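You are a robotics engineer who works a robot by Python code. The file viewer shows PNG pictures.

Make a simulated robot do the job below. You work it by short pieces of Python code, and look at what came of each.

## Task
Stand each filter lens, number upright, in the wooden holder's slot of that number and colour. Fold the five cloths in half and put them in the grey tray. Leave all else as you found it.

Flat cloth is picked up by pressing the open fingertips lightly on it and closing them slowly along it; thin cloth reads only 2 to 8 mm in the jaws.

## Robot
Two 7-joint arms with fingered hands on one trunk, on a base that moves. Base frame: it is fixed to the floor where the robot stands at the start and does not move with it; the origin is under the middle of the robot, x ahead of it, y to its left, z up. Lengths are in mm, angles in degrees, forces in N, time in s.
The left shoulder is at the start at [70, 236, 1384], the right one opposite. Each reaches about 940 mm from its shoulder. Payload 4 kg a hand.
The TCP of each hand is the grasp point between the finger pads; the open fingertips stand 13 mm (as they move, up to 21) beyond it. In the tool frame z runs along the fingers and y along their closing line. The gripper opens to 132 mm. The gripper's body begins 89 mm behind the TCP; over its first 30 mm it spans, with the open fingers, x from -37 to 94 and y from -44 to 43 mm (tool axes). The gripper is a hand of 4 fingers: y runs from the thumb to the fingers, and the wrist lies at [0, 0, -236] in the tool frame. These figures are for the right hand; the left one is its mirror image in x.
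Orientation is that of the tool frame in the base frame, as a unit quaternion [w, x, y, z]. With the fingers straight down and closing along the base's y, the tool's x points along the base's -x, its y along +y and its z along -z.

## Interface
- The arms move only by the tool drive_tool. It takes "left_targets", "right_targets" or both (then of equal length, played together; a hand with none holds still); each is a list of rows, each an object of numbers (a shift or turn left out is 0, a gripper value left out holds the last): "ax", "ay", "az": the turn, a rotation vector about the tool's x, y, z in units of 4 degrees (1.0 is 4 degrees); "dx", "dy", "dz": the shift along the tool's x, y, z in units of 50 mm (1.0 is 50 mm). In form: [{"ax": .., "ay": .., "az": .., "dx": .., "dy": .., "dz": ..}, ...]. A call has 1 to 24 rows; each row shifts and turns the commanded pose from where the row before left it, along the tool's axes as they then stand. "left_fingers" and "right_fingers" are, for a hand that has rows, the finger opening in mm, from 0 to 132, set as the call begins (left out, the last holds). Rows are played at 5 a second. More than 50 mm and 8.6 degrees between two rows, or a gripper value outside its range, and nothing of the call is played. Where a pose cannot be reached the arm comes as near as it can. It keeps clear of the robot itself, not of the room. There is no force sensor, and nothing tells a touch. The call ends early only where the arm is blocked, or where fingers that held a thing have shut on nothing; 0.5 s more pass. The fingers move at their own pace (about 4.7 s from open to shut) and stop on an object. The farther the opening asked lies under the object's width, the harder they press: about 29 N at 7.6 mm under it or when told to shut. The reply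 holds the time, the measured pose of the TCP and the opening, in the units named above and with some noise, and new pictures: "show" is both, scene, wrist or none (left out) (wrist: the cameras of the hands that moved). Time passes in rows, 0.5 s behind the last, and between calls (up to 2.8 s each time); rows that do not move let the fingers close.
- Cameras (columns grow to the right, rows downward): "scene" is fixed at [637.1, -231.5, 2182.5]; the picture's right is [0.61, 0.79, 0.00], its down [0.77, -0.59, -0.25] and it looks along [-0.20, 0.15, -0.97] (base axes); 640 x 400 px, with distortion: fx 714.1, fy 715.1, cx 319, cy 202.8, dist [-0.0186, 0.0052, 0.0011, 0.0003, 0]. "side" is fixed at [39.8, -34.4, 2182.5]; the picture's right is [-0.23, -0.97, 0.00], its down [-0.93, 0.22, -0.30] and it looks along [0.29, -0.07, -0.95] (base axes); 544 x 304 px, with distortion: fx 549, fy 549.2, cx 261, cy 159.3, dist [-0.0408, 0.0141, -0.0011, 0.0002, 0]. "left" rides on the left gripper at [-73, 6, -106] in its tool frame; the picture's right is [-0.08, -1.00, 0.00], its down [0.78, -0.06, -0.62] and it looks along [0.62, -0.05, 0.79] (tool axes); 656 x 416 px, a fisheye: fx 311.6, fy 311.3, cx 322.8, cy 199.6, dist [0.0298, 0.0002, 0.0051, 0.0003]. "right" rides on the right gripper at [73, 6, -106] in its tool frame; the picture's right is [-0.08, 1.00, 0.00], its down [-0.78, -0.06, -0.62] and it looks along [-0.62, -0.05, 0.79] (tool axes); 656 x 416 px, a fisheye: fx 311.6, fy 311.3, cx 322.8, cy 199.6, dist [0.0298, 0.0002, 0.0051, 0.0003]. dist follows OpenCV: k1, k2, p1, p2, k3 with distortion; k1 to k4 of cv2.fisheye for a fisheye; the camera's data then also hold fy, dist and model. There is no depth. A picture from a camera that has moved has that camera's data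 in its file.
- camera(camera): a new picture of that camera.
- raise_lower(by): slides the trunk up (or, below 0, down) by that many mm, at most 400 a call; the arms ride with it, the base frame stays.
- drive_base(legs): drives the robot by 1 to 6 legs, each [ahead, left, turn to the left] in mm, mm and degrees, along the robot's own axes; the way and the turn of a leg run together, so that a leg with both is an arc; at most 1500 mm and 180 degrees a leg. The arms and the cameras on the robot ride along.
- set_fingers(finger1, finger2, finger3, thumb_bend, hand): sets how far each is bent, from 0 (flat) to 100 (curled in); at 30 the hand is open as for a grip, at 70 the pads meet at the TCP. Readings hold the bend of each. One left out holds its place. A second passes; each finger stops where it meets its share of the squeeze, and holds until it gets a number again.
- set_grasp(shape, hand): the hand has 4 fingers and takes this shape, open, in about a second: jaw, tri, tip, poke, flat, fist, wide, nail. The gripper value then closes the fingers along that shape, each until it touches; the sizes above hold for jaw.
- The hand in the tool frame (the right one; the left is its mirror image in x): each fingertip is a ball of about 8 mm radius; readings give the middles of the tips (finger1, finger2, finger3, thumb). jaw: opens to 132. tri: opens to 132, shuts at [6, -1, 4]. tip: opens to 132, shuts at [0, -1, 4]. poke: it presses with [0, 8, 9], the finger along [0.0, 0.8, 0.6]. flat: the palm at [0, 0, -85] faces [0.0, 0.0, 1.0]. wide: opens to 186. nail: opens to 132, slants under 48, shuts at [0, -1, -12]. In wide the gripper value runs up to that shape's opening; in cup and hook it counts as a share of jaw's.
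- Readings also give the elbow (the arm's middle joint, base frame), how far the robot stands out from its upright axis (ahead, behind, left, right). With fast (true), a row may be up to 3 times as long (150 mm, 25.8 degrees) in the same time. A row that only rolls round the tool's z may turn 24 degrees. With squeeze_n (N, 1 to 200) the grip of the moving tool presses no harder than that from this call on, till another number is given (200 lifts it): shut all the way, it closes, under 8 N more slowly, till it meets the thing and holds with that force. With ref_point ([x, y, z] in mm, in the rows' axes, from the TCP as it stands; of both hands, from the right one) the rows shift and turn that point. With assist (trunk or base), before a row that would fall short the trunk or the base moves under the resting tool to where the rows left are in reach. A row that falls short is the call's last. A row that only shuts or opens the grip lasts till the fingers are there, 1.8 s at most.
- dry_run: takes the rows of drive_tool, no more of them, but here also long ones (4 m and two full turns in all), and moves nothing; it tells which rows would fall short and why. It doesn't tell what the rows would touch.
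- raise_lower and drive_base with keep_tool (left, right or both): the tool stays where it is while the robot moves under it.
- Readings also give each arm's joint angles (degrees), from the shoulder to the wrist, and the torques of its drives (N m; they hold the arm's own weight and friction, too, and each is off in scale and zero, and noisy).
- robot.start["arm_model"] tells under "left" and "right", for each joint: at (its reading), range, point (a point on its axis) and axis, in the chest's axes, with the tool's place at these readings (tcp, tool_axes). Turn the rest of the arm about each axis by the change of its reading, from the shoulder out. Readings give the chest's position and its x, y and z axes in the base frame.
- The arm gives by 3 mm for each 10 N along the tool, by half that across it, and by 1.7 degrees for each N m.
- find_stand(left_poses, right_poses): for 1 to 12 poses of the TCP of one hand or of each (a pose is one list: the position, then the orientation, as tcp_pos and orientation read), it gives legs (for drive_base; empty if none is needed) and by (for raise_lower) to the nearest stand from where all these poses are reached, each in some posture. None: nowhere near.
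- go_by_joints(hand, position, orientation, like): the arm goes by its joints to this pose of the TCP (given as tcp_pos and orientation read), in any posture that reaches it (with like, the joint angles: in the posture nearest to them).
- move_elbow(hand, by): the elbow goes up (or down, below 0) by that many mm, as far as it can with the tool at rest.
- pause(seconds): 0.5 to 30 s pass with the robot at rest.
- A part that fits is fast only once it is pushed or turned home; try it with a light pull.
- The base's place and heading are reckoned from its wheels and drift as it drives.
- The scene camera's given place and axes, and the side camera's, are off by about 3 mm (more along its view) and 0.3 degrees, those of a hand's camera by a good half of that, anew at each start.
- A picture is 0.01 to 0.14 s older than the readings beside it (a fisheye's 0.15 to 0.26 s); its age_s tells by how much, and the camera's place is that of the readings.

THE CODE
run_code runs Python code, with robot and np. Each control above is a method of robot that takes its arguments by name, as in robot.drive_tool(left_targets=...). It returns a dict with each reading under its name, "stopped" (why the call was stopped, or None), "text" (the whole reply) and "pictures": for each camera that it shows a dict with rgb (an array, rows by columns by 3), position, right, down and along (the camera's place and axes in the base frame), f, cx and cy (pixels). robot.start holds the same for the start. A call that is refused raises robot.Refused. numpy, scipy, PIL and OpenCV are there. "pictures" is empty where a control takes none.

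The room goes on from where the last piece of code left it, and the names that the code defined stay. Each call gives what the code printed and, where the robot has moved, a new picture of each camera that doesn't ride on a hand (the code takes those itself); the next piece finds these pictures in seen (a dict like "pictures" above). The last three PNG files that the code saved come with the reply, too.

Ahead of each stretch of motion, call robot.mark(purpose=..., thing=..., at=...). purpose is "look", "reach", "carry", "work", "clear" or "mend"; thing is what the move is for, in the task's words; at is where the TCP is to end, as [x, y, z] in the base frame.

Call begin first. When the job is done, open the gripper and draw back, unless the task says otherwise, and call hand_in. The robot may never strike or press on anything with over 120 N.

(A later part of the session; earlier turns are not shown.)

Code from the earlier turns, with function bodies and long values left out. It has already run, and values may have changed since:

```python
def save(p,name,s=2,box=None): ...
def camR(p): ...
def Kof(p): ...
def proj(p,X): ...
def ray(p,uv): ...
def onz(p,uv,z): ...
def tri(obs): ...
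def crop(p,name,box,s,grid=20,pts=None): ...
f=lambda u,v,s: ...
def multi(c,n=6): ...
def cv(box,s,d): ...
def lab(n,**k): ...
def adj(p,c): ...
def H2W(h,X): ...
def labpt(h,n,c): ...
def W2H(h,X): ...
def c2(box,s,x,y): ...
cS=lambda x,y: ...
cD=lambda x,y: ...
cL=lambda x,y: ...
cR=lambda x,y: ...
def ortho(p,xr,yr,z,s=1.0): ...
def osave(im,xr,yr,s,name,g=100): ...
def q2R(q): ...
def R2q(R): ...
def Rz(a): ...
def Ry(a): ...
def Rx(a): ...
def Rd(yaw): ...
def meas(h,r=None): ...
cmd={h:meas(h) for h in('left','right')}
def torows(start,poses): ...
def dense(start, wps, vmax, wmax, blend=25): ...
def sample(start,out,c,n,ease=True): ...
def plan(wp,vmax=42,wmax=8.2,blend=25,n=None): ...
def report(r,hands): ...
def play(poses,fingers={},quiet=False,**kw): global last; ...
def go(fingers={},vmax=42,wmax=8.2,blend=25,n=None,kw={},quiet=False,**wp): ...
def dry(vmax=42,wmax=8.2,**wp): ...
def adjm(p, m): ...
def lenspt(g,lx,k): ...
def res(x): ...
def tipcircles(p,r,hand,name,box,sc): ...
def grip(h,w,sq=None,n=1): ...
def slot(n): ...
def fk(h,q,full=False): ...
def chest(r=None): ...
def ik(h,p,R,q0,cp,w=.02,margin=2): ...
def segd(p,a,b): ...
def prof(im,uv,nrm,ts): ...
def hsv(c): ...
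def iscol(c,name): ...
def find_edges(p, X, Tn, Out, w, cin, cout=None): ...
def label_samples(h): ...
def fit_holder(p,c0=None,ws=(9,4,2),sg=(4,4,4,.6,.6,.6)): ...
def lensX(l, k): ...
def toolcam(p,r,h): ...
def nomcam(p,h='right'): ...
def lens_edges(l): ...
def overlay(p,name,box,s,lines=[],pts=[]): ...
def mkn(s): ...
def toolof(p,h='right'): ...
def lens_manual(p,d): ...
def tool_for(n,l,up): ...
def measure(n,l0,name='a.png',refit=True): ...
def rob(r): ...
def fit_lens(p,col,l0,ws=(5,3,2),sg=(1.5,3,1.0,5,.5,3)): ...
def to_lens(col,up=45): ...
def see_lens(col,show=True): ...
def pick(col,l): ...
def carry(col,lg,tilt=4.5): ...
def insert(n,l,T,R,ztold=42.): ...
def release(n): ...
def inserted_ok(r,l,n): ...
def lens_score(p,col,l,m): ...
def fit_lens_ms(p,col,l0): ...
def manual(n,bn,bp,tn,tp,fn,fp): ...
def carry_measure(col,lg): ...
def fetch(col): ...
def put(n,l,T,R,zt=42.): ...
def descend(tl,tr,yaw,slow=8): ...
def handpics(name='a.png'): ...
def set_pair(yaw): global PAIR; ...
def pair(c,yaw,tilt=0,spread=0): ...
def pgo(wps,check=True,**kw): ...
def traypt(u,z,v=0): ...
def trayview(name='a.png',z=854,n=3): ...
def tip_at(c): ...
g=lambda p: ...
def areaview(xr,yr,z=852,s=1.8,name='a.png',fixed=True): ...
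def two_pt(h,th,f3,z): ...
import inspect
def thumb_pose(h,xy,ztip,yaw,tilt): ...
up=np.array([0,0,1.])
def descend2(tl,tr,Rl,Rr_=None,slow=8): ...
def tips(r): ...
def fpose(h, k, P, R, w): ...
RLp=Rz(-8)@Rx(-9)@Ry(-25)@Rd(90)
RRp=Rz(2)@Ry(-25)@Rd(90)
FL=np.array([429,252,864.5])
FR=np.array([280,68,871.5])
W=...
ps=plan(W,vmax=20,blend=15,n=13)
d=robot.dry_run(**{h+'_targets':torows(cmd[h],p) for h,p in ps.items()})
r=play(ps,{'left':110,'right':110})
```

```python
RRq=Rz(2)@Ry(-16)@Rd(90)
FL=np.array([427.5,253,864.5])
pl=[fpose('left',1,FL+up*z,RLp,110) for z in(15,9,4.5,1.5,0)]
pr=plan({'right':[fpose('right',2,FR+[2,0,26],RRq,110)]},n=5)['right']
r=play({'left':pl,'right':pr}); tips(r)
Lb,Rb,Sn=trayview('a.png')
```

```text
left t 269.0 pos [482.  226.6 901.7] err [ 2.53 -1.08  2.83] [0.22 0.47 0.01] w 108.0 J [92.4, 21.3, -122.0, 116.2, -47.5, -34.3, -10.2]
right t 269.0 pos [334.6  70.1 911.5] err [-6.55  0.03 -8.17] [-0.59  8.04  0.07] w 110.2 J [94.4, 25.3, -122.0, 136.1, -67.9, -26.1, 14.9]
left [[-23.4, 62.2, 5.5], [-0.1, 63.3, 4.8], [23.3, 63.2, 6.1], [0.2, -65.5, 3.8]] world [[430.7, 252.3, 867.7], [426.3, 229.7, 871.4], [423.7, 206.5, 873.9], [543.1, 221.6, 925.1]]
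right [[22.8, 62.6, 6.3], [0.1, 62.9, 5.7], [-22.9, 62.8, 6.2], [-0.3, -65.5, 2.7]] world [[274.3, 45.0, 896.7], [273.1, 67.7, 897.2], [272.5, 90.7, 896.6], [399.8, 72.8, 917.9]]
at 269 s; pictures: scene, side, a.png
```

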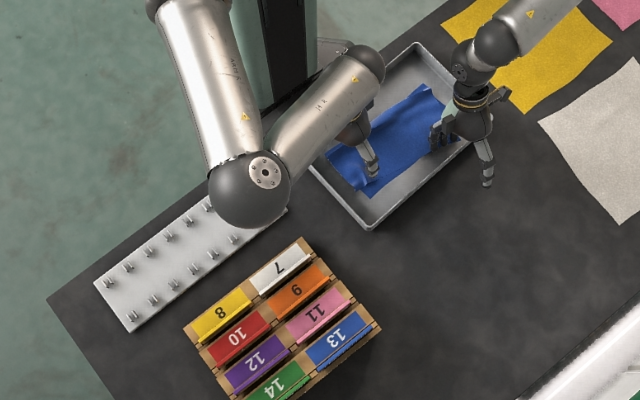

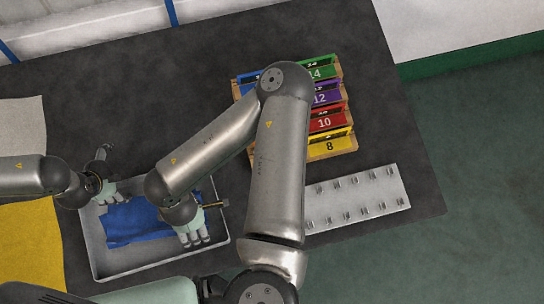

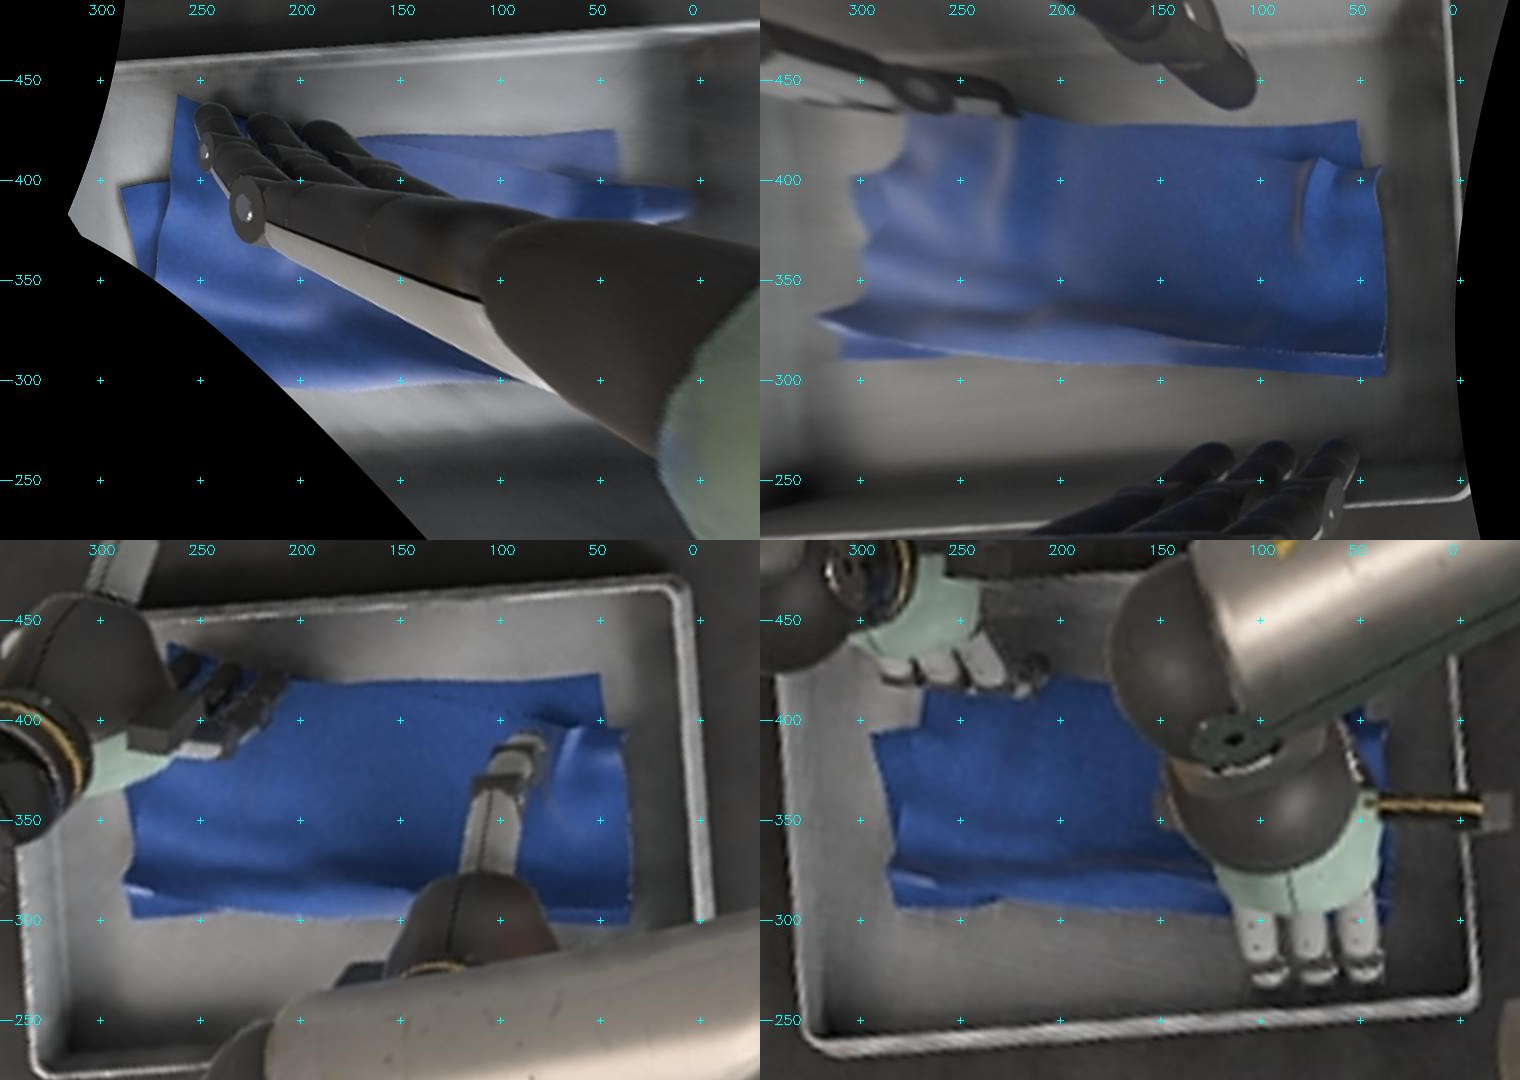

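```python
cmd['right']=meas('right')
dv=np.array([-28,14,0.])
r=play({'left':[fpose('left',1,FL+dv*s,RLp,110) for s in(.08,.22,.4,.58,.76,.91,1)]}); tips(r)
Lb,Rb,Sn=trayview('a.png'); Lb,Rb=handpics('b.png')
```

```text
left t 270.7 pos [455.7 241.  901.4] err [ 4.23 -0.68  2.53] [0.28 0.23 0.05] w 109.8 J [92.1, 23.4, -123.0, 121.5, -48.3, -38.2, -8.4]
left [[-23.4, 62.2, 5.5], [-0.1, 63.3, 4.8], [23.3, 63.2, 6.1], [-0.4, -64.5, 3.2]] world [[404.6, 266.7, 867.2], [400.1, 244.1, 870.9], [397.5, 220.9, 873.3], [515.6, 236.8, 925.1]]
right [[22.8, 62.6, 6.3], [0.1, 62.9, 5.7], [-22.9, 62.8, 6.2], [-0.3, -65.5, 2.7]] world [[274.5, 45.0, 896.8], [273.3, 67.7, 897.3], [272.7, 90.7, 896.7], [400.0, 72.8, 918.0]]
at 271 s; pictures: scene, side, a.png, b.png
```

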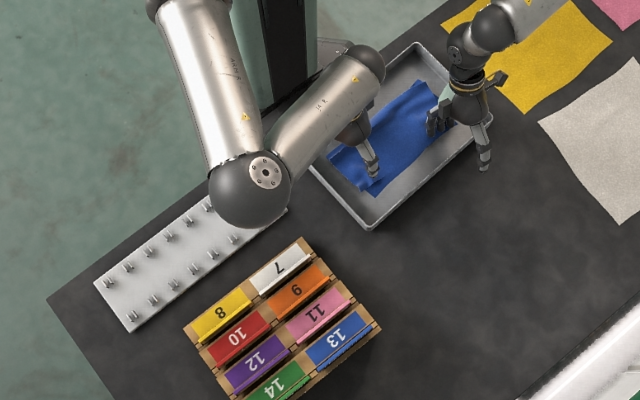

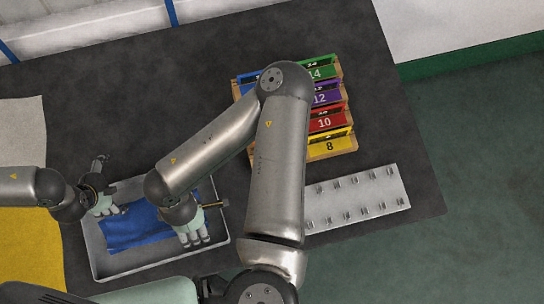

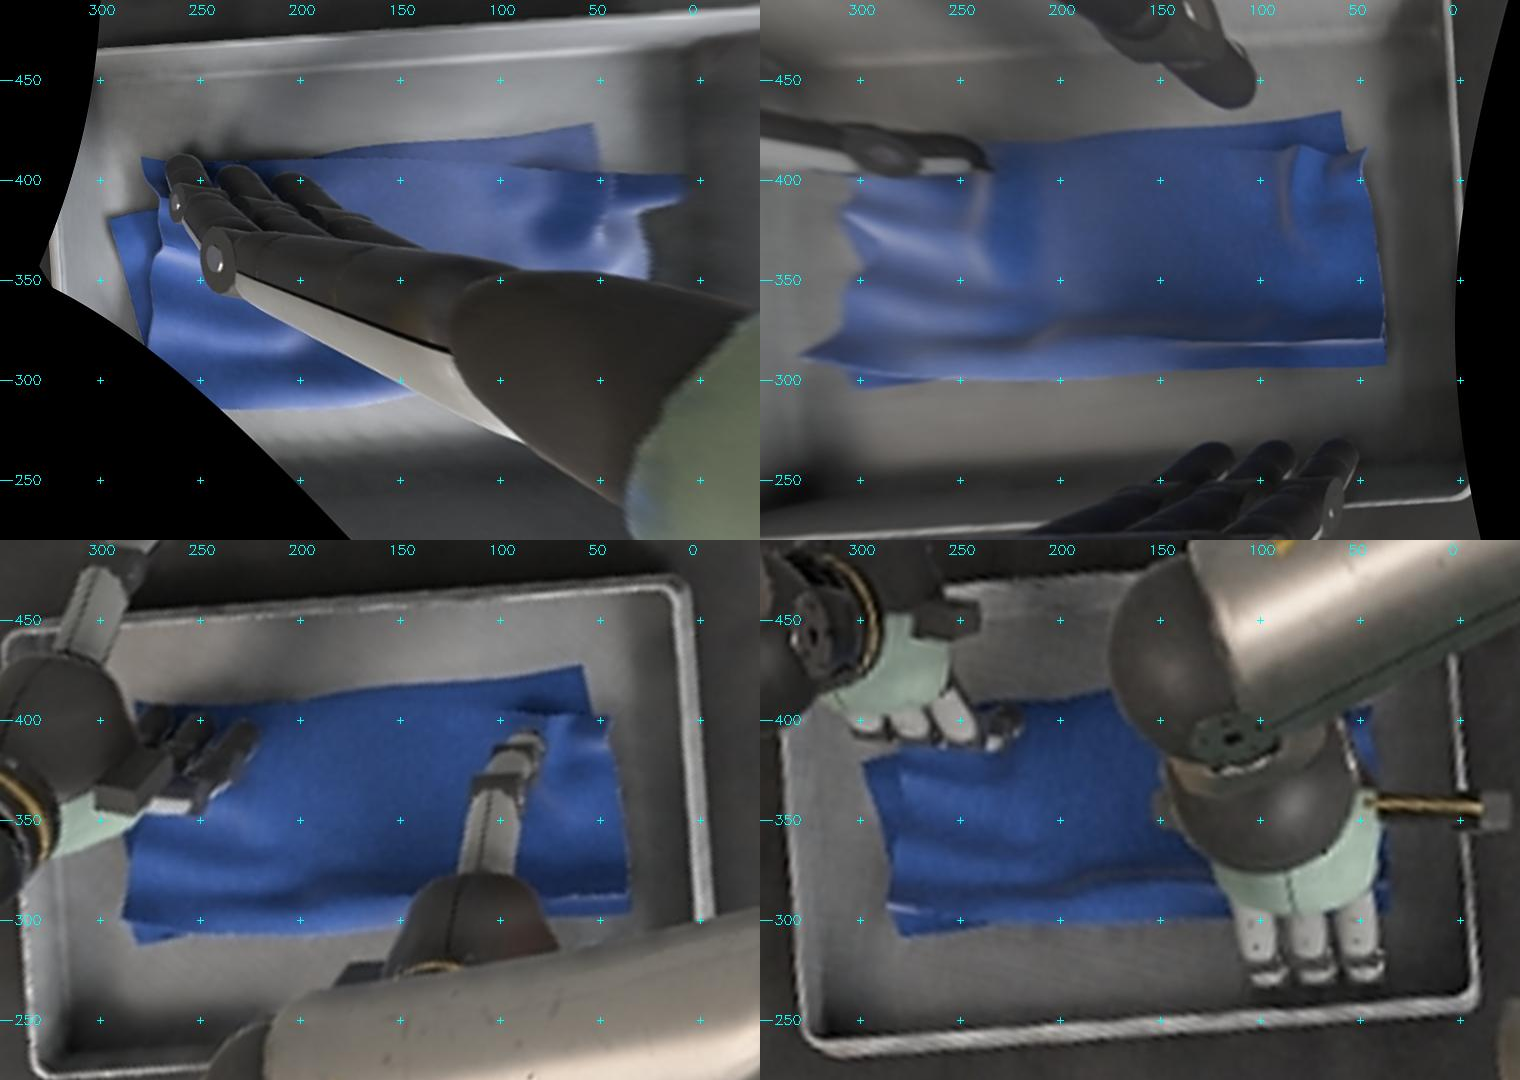

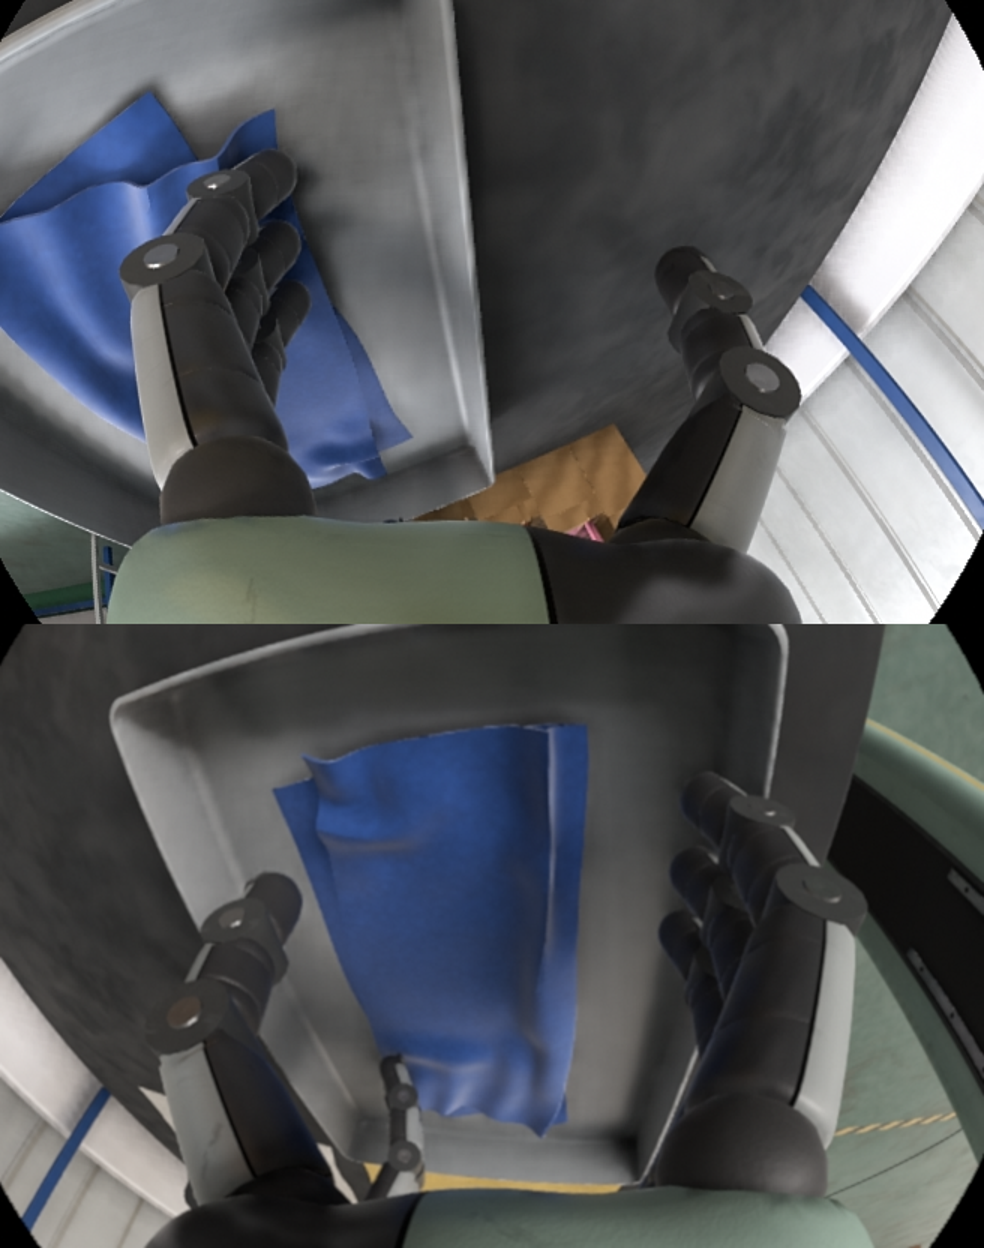

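```python
FL2=FL+dv; dv2=np.array([-22,11,0.])
r=play({'left':[fpose('left',1,FL2+dv2*s,RLp,110) for s in(.12,.35,.62,.87,1)]}); tips(r)
Lb,Rb,Sn=trayview('a.png'); Lb,Rb=handpics('b.png')
```

```text
left t 272.2 pos [432.9 251.4 902.1] err [ 3.43 -1.28  3.23] [ 0.3   0.37 -0.05] w 110.9 J [91.8, 24.8, -123.7, 125.6, -49.3, -41.1, -6.5]
left [[-22.8, 63.9, 4.8], [-0.1, 63.3, 4.8], [23.3, 63.2, 6.1], [-0.4, -64.5, 3.2]] world [[379.8, 276.8, 868.0], [377.2, 254.6, 871.7], [374.6, 231.4, 874.2], [492.9, 247.1, 925.7]]
right [[22.8, 62.6, 6.3], [0.1, 62.9, 5.7], [-22.9, 62.8, 6.2], [-0.3, -65.5, 2.7]] world [[274.5, 45.0, 896.9], [273.3, 67.7, 897.4], [272.7, 90.7, 896.8], [400.0, 72.8, 918.1]]
at 272 s; pictures: scene, side, a.png, b.png
```

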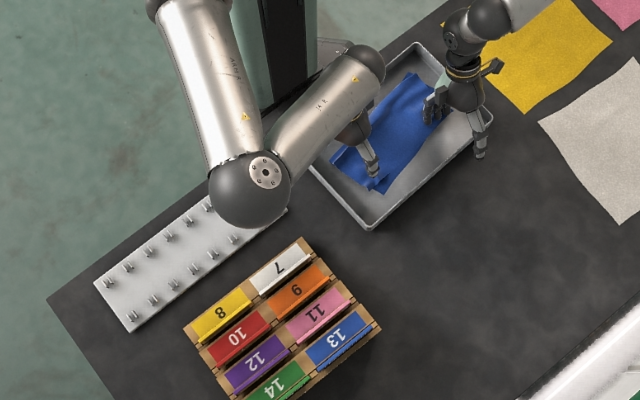

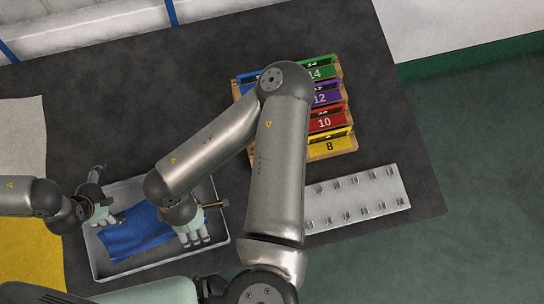

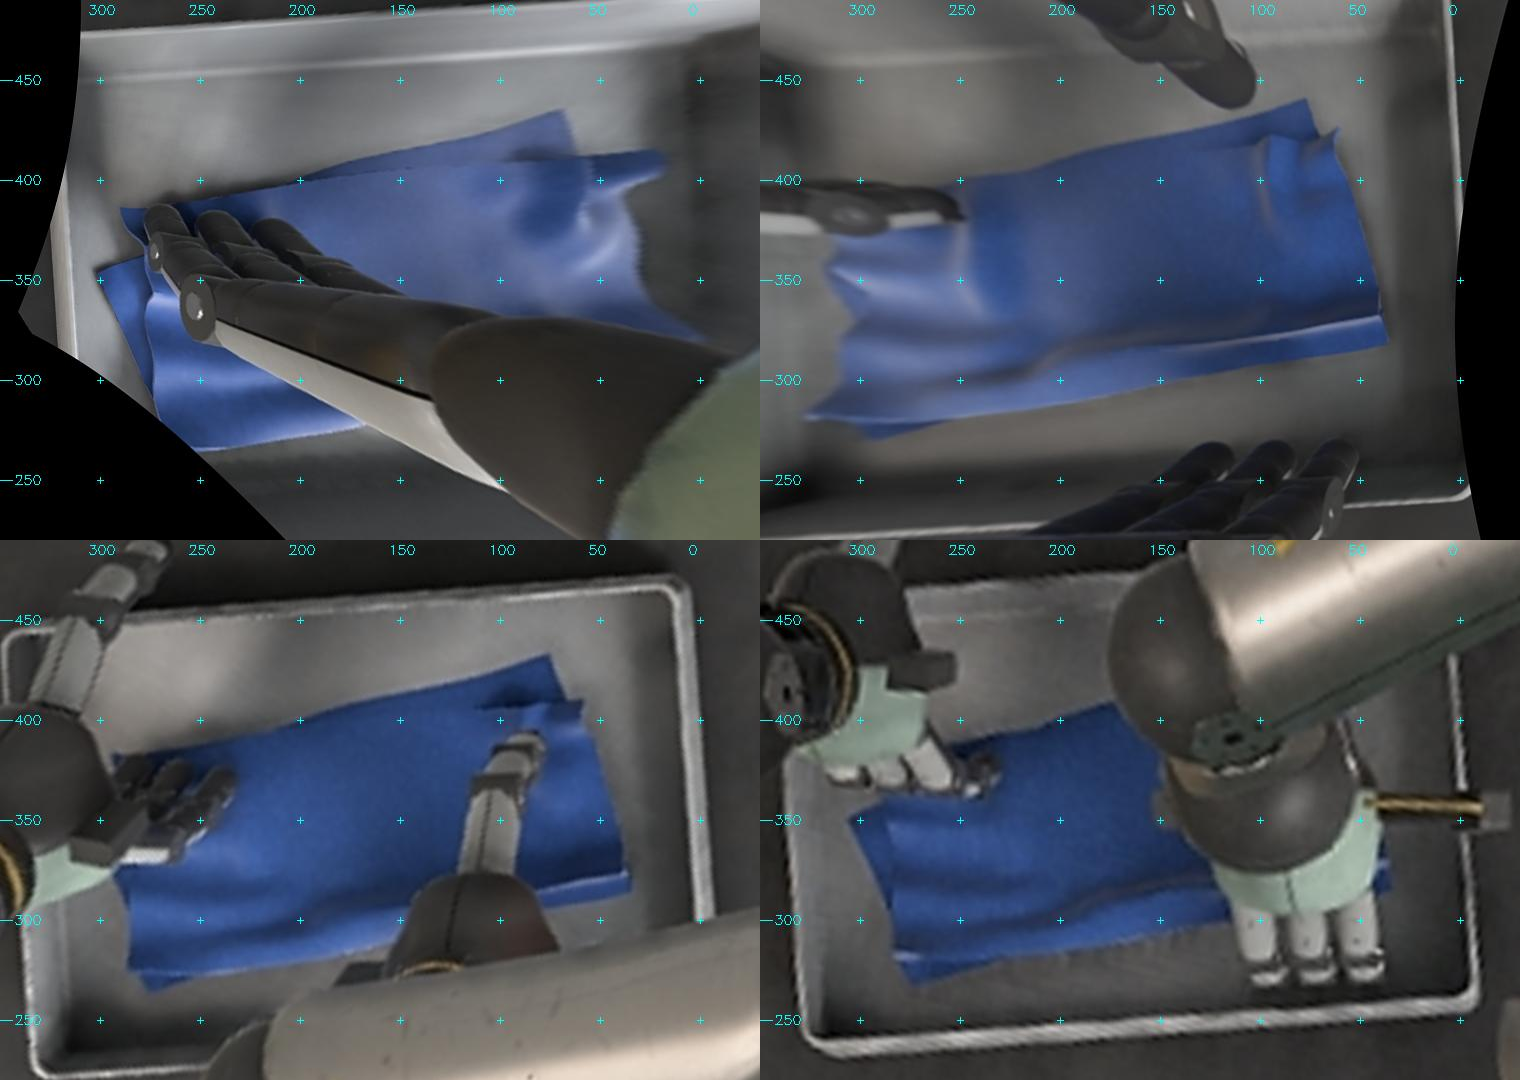

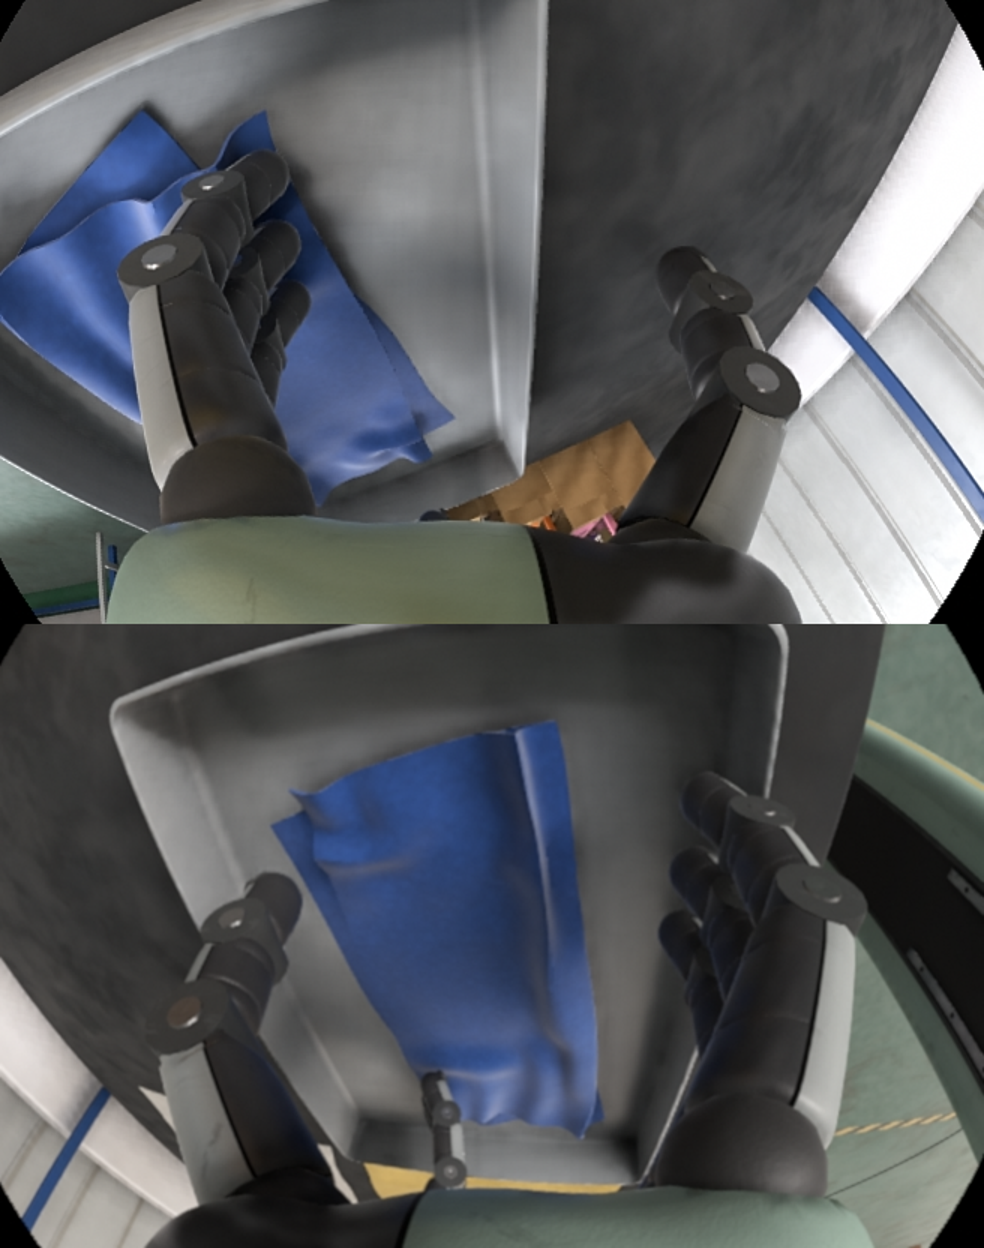

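```python
def thpose(P,R,w): return np.array(P,float)-R@np.array([0,-10-w/2,3.2]),R
RRt=Rz(3)@Ry(15)@Rd(90); TH=np.array([428.5,89,863.8])
robot.mark(purpose='mend',thing='blue cloth',at=[float(v) for v in thpose(TH,RRt,110)[0]])
ps=plan({'right':[thpose(TH+[-4,0,34],RRt,110),thpose(TH+up*9,RRt,110)]},vmax=20,blend=10)
ps['right']+=[thpose(TH+up*z,RRt,110) for z in(4.5,1.5,0)]
for p,R in ps['right']: print(np.round(p+R@[0,63,5]),np.round(p+R@[0,-65,3]))
d=robot.dry_run(right_targets=torows(cmd['right'],ps['right'])); print(d['text'])
```

```text
[277.  70. 903.] [404.  75. 914.]
[285.  75. 913.] [413.  81. 908.]
[296.  80. 923.] [421.  86. 900.]
[303.  83. 913.] [427.  89. 882.]
[305.  83. 904.] [429.  89. 873.]
[305.  83. 900.] [429.  89. 868.]
[305.  83. 897.] [429.  89. 865.]
[305.  83. 895.] [429.  89. 864.]
every row is in reach
right fingertips at the last pose, as now bent (base frame): [[306.0, 60.0, 894.0], [305.0, 83.0, 894.0], [303.0, 106.0, 894.0], [429.0, 89.0, 864.0]]
at 272 s; pictures: scene, side
```

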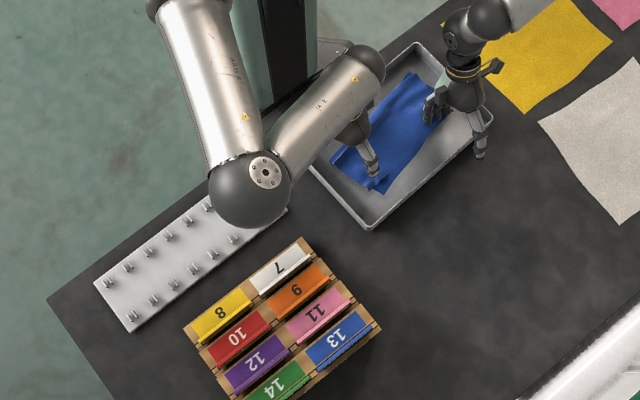

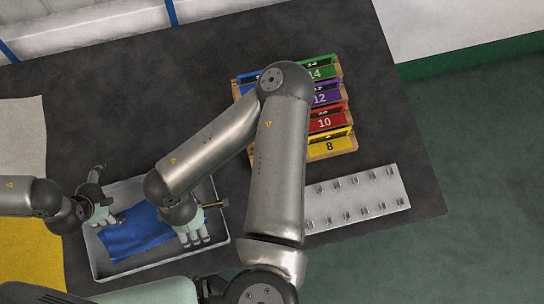

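```python
r=play(ps); tips(r)
Lb,Rb,Sn=trayview('a.png'); Lb,Rb=handpics('b.png')
```

```text
right t 274.0 pos [367.4  86.4 885.7] err [0.77 0.64 1.99] [-0.01 -0.45 -0.05] w 110.2 J [90.9, 24.4, -118.7, 110.7, -65.1, 5.3, -8.5]
left [[-22.9, 63.4, 5.2], [-0.1, 63.3, 4.8], [23.3, 63.2, 6.1], [-0.4, -64.5, 3.2]] world [[379.3, 277.2, 867.4], [376.1, 254.9, 871.2], [373.5, 231.7, 873.6], [491.8, 247.1, 925.0]]
right [[22.8, 62.6, 6.3], [0.1, 62.9, 5.7], [-22.9, 62.8, 6.2], [-0.3, -65.5, 2.7]] world [[306.5, 60.4, 895.3], [305.2, 83.1, 896.0], [304.0, 106.1, 895.5], [430.0, 89.9, 866.6]]
at 274 s; pictures: scene, side, a.png, b.png
```

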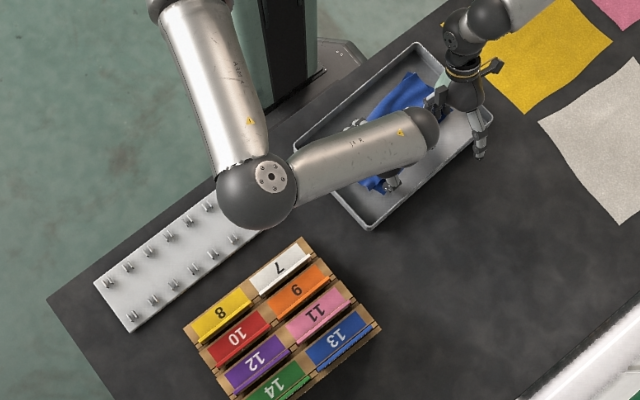

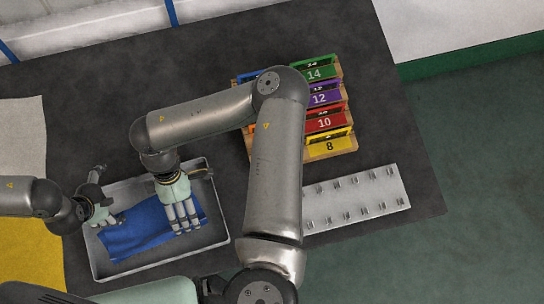

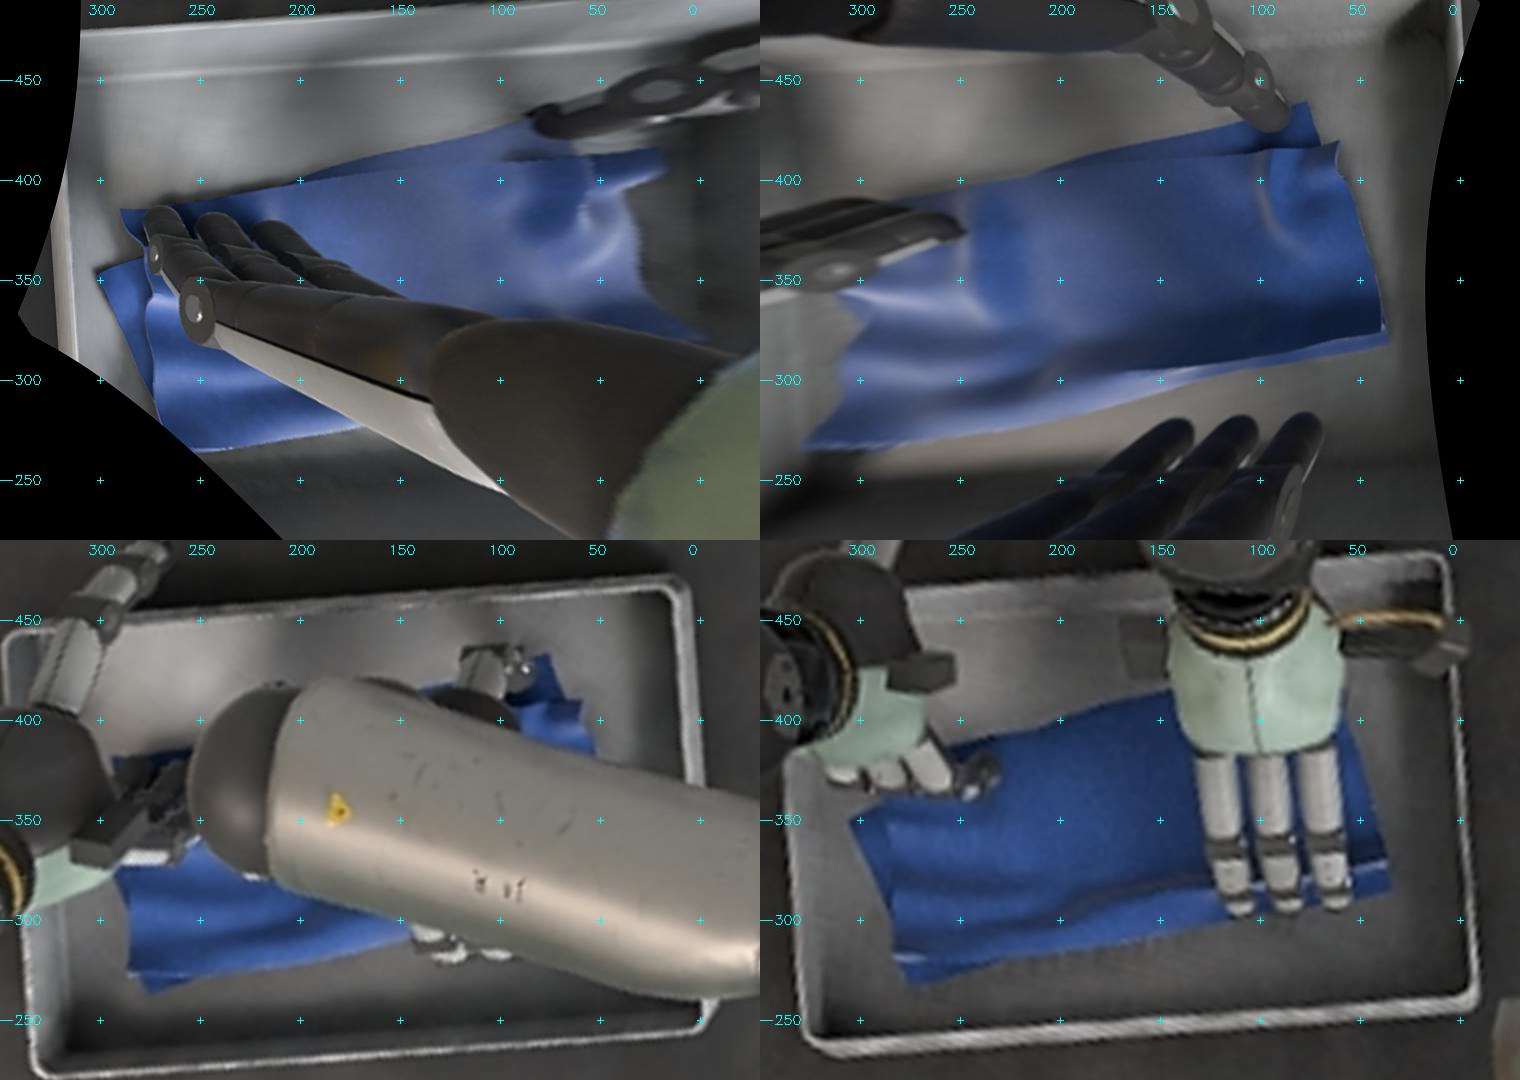

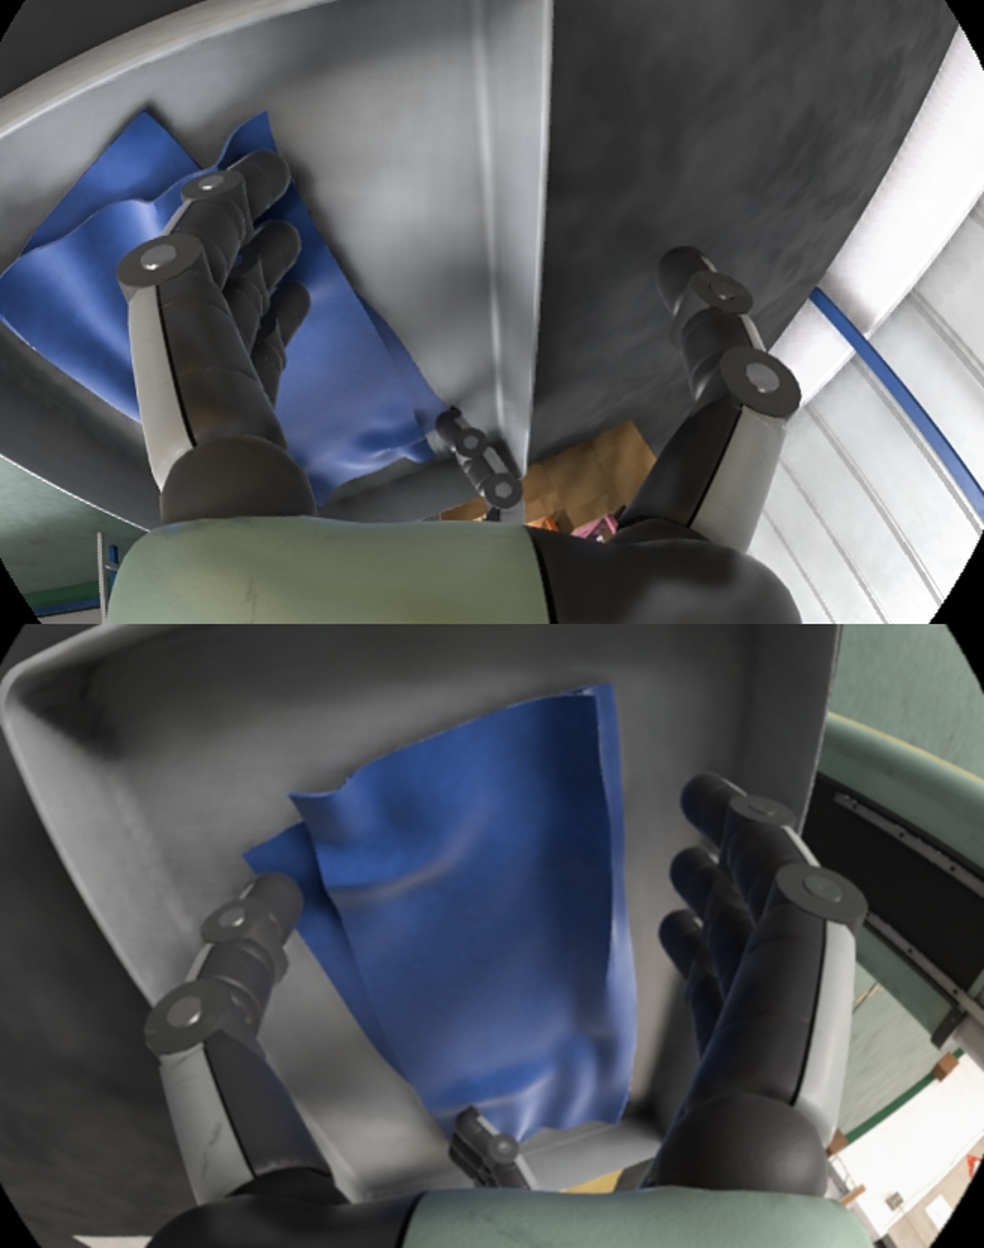

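```python
dv=np.array([-29,-28,0.])
r=play({'right':[thpose(TH+dv*s,RRt,110) for s in(.06,.18,.33,.5,.67,.82,.94,1)]}); tips(r)
Lb,Rb,Sn=trayview('a.png'); Lb,Rb=handpics('b.png')
```

```text
right t 275.9 pos [339.1  59.  885.7] err [1.47 1.24 1.99] [ 0.17 -0.94  0.  ] w 111.2 J [90.6, 29.4, -120.6, 117.4, -64.1, 1.0, -7.8]
left [[-22.9, 63.4, 5.2], [-0.1, 63.3, 4.8], [23.3, 63.2, 6.1], [-0.4, -64.5, 3.2]] world [[379.3, 277.1, 867.4], [376.2, 254.8, 871.2], [373.6, 231.7, 873.6], [491.9, 247.4, 925.0]]
right [[22.8, 62.6, 6.3], [0.1, 62.9, 5.7], [-22.9, 62.8, 6.2], [0.1, -64.4, 3.7]] world [[278.1, 32.9, 894.7], [276.8, 55.6, 895.4], [275.6, 78.6, 895.0], [400.6, 62.2, 866.5]]
at 276 s; pictures: scene, side, a.png, b.png
```

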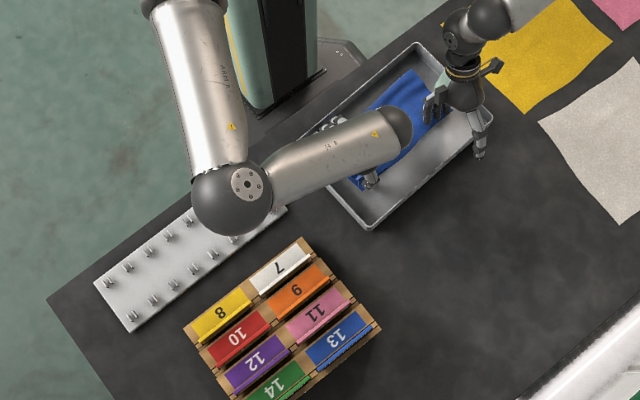

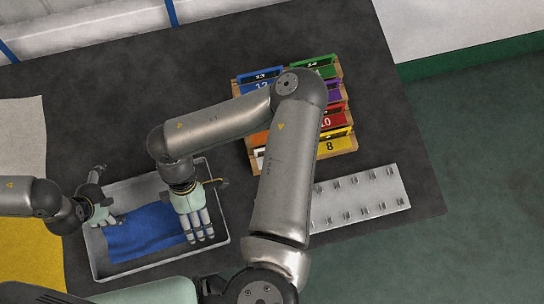

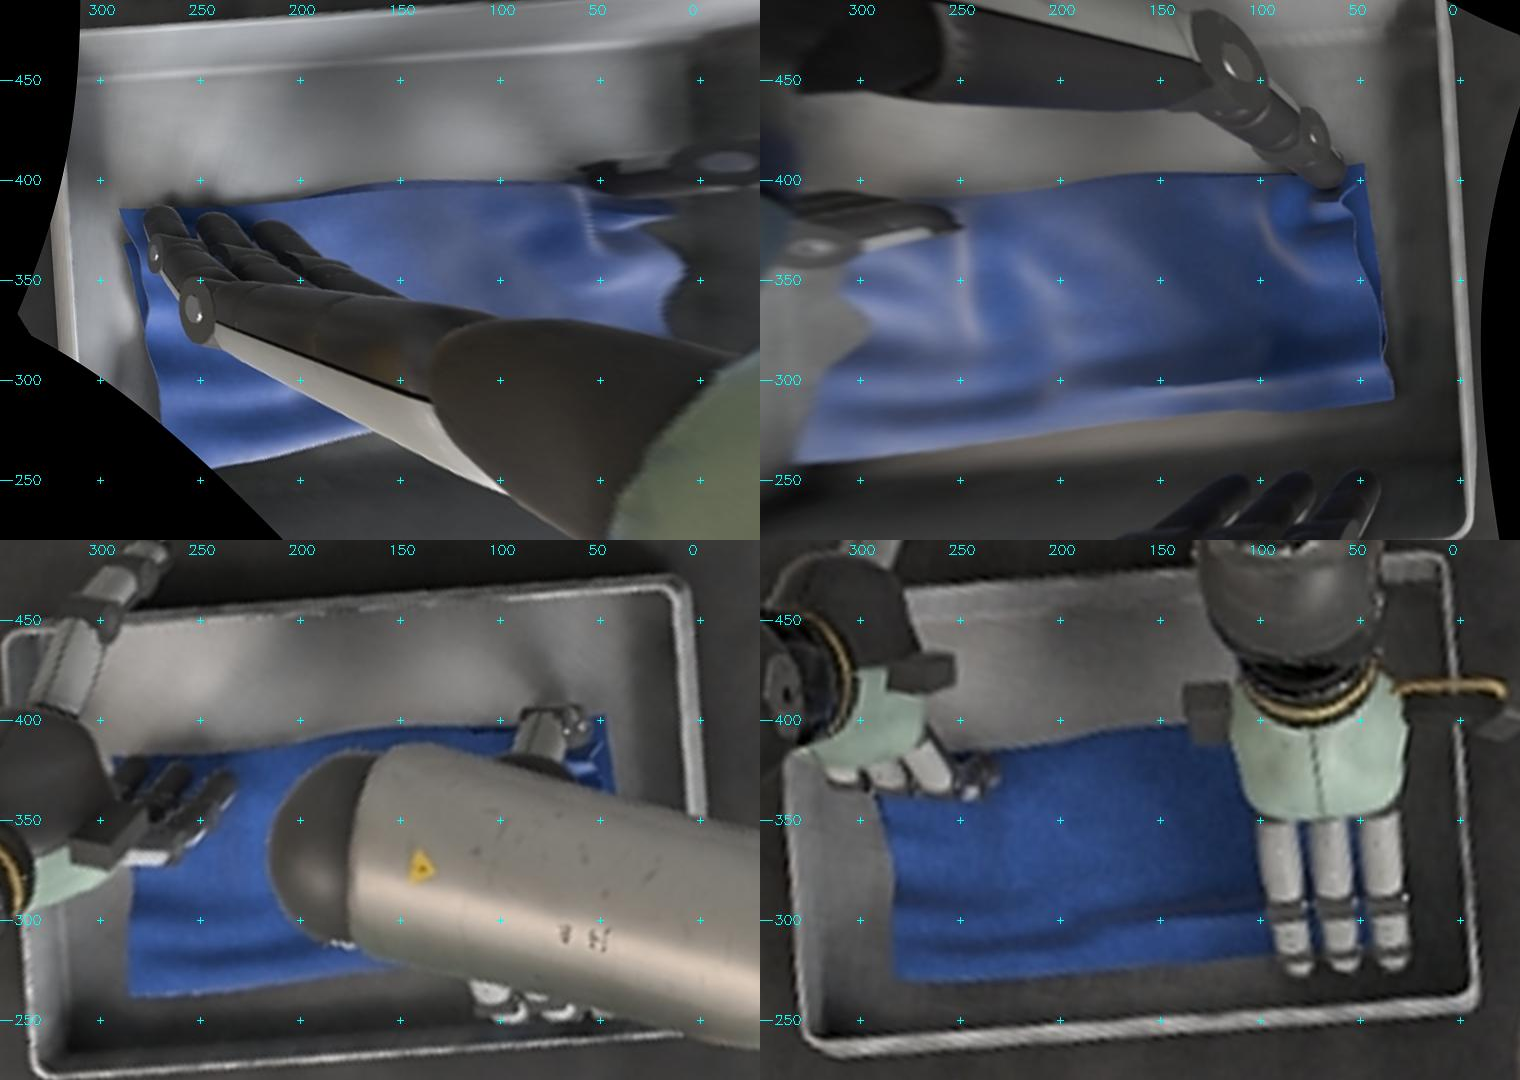

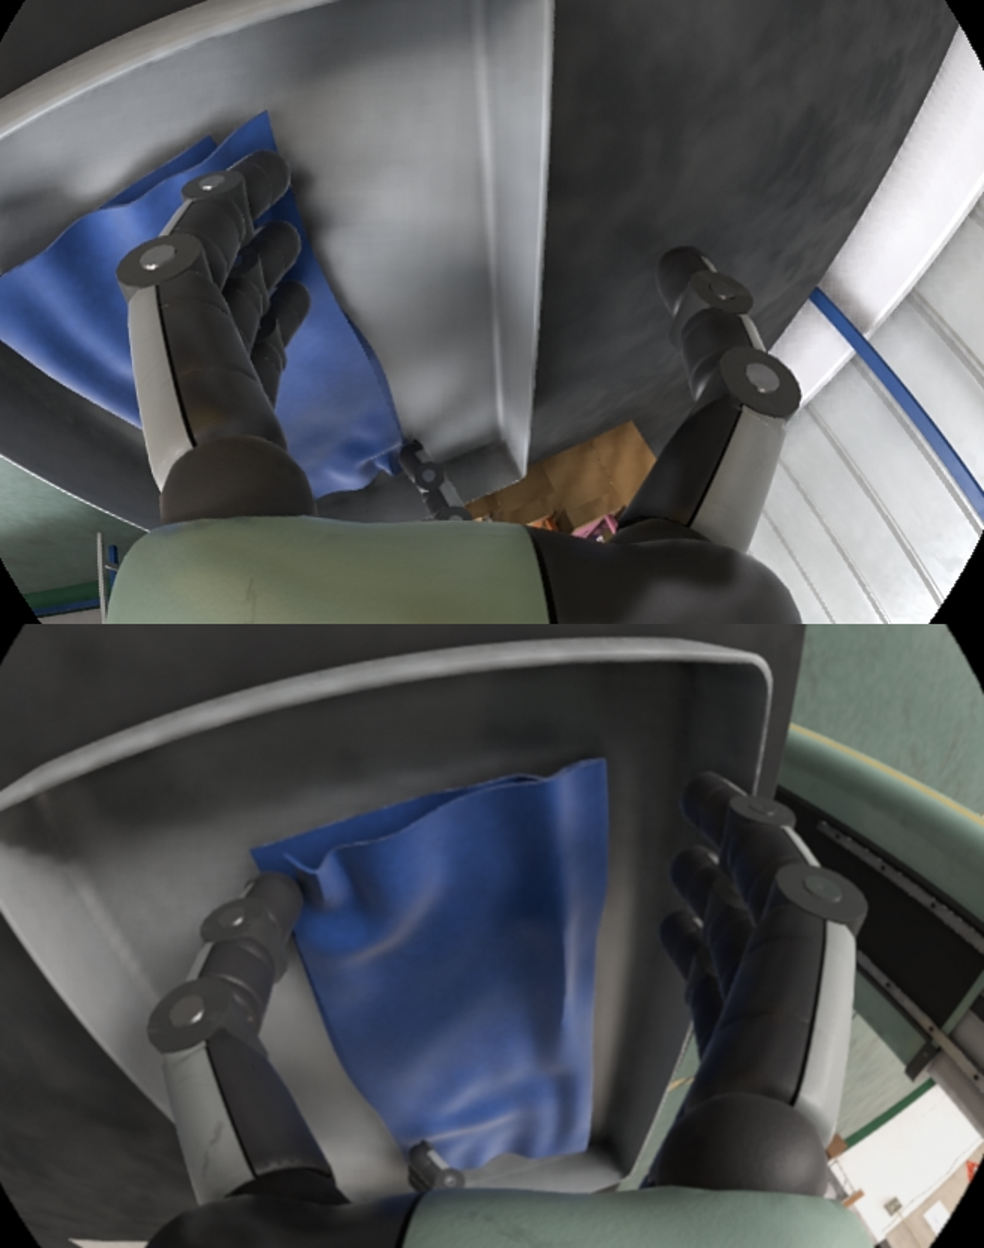

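```python
PAIR={'left':(np.array([0,88,0.]),Rd(90)),'right':(np.array([0,-88,0.]),Rd(90))}
def longdry(wps):
    W={h:torows(cmd[h],[w[h] for w in wps]) for h in cmd}
    d=robot.dry_run(left_targets=W['left'],right_targets=W['right']); return d['text']
for by in (320,345,380):
    o=np.array([0,195.6-by,0])
    print('BASE',by)
    print(' yellow',longdry([pair([360,162,980],0),pair(o+[345,525,900],0),pair(o+[345,525,864],0),pair(o+[345,525,1015],0)])[:330])
    print(' white',longdry([pair([360,162,980],0),pair(o+[632,525,900],0),pair(o+[632,525,864],0),pair(o+[632,525,1015],0)])[:330])
    print(' tray',longdry([pair([400,162,1015],0),pair(o+traypt(75,1015),3.7),pair(o+traypt(20,915),3.7,-6),pair(o+traypt(-35,885),3.7,-10),pair(o+traypt(-35,960),3.7,-4)])[:330])
```

```text
BASE 320
 yellow every row is in reach
left fingertips at the last pose, as now bent (base frame): [[285.0, 511.0, 1010.0], [285.0, 488.0, 1010.0], [285.0, 465.0, 1009.0], [413.0, 488.0, 1012.0]]
right fingertips at the last pose, as now bent (base frame): [[282.0, 289.0, 1009.0], [282.0, 312.0, 1009.0], [282.0, 335.0, 1009.0], [409.0, 312.0, 10
 white right hand would fall short: row 2, 3, 4 (row 2: joint 2 at its end (1 is at the shoulder); short by 31.0 mm and 0.0 degrees; no clear posture reaches the last pose from here; it does with the base 100.0 mm ahead and 0.0 to the left; it does with the tool turned by [0.0, -15.0, 0.0] degrees about the base axes; with assist the r
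 tray every row is in reach
left fingertips at the last pose, as now bent (base frame): [[250.0, 137.0, 951.0], [251.0, 114.0, 951.0], [253.0, 91.0, 950.0], [379.0, 122.0, 962.0]]
right fingertips at the last pose, as now bent (base frame): [[262.0, -83.0, 949.0], [260.0, -60.0, 949.0], [259.0, -37.0, 949.0], [387.0, -53.0, 961.0]]
BASE 345
 yellow every row is in reach
left fingertips at the last pose, as now bent (base frame): [[285.0, 486.0, 1010.0], [285.0, 463.0, 1010.0], [285.0, 440.0, 1009.0], [413.0, 463.0, 1012.0]]
right fingertips at the last pose, as now bent (base frame): [[282.0, 264.0, 1009.0], [282.0, 287.0, 1009.0], [282.0, 310.0, 1009.0], [409.0, 287.0, 10
 white right hand would fall short: row 2, 3, 4 (row 2: joint 2, 3 at its end (1 is at the shoulder); short by 12.0 mm and 0.0 degrees; another posture of the arm reaches the last pose; with assist the robot looks for a place from which the rows are in reach)
left fingertips at the last pose, as now bent (base frame): [[572.0, 485.0, 1
 tray every row is in reach
left fingertips at the last pose, as now bent (base frame): [[250.0, 112.0, 951.0], [251.0, 89.0, 951.0], [253.0, 66.0, 950.0], [379.0, 97.0, 962.0]]
right fingertips at the last pose, as now bent (base frame): [[262.0, -108.0, 949.0], [260.0, -85.0, 949.0], [259.0, -62.0, 949.0], [387.0, -78.0, 961.0]]
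BASE 380
 yellow every row is in reach
left fingertips at the last pose, as now bent (base frame): [[285.0, 451.0, 1010.0], [285.0, 428.0, 1010.0], [285.0, 405.0, 1009.0], [413.0, 428.0, 1012.0]]
right fingertips at the last pose, as now bent (base frame): [[282.0, 229.0, 1009.0], [282.0, 252.0, 1009.0], [282.0, 275.0, 1009.0], [409.0, 252.0, 10
 white every row is in reach
left fingertips at the last pose, as now bent (base frame): [[572.0, 450.0, 1010.0], [572.0, 427.0, 1010.0], [572.0, 404.0, 1009.0], [700.0, 427.0, 1012.0]]
right fingertips at the last pose, as now bent (base frame): [[569.0, 229.0, 1010.0], [569.0, 252.0, 1010.0], [569.0, 275.0, 1010.0], [696.0, 252.0, 10
 tray every row is in reach
left fingertips at the last pose, as now bent (base frame): [[250.0, 77.0, 951.0], [251.0, 54.0, 951.0], [253.0, 31.0, 950.0], [379.0, 62.0, 962.0]]
right fingertips at the last pose, as now bent (base frame): [[262.0, -143.0, 949.0], [260.0, -120.0, 949.0], [259.0, -97.0, 949.0], [386.0, -113.0, 960.0]]
at 276 s; pictures: scene, side
```

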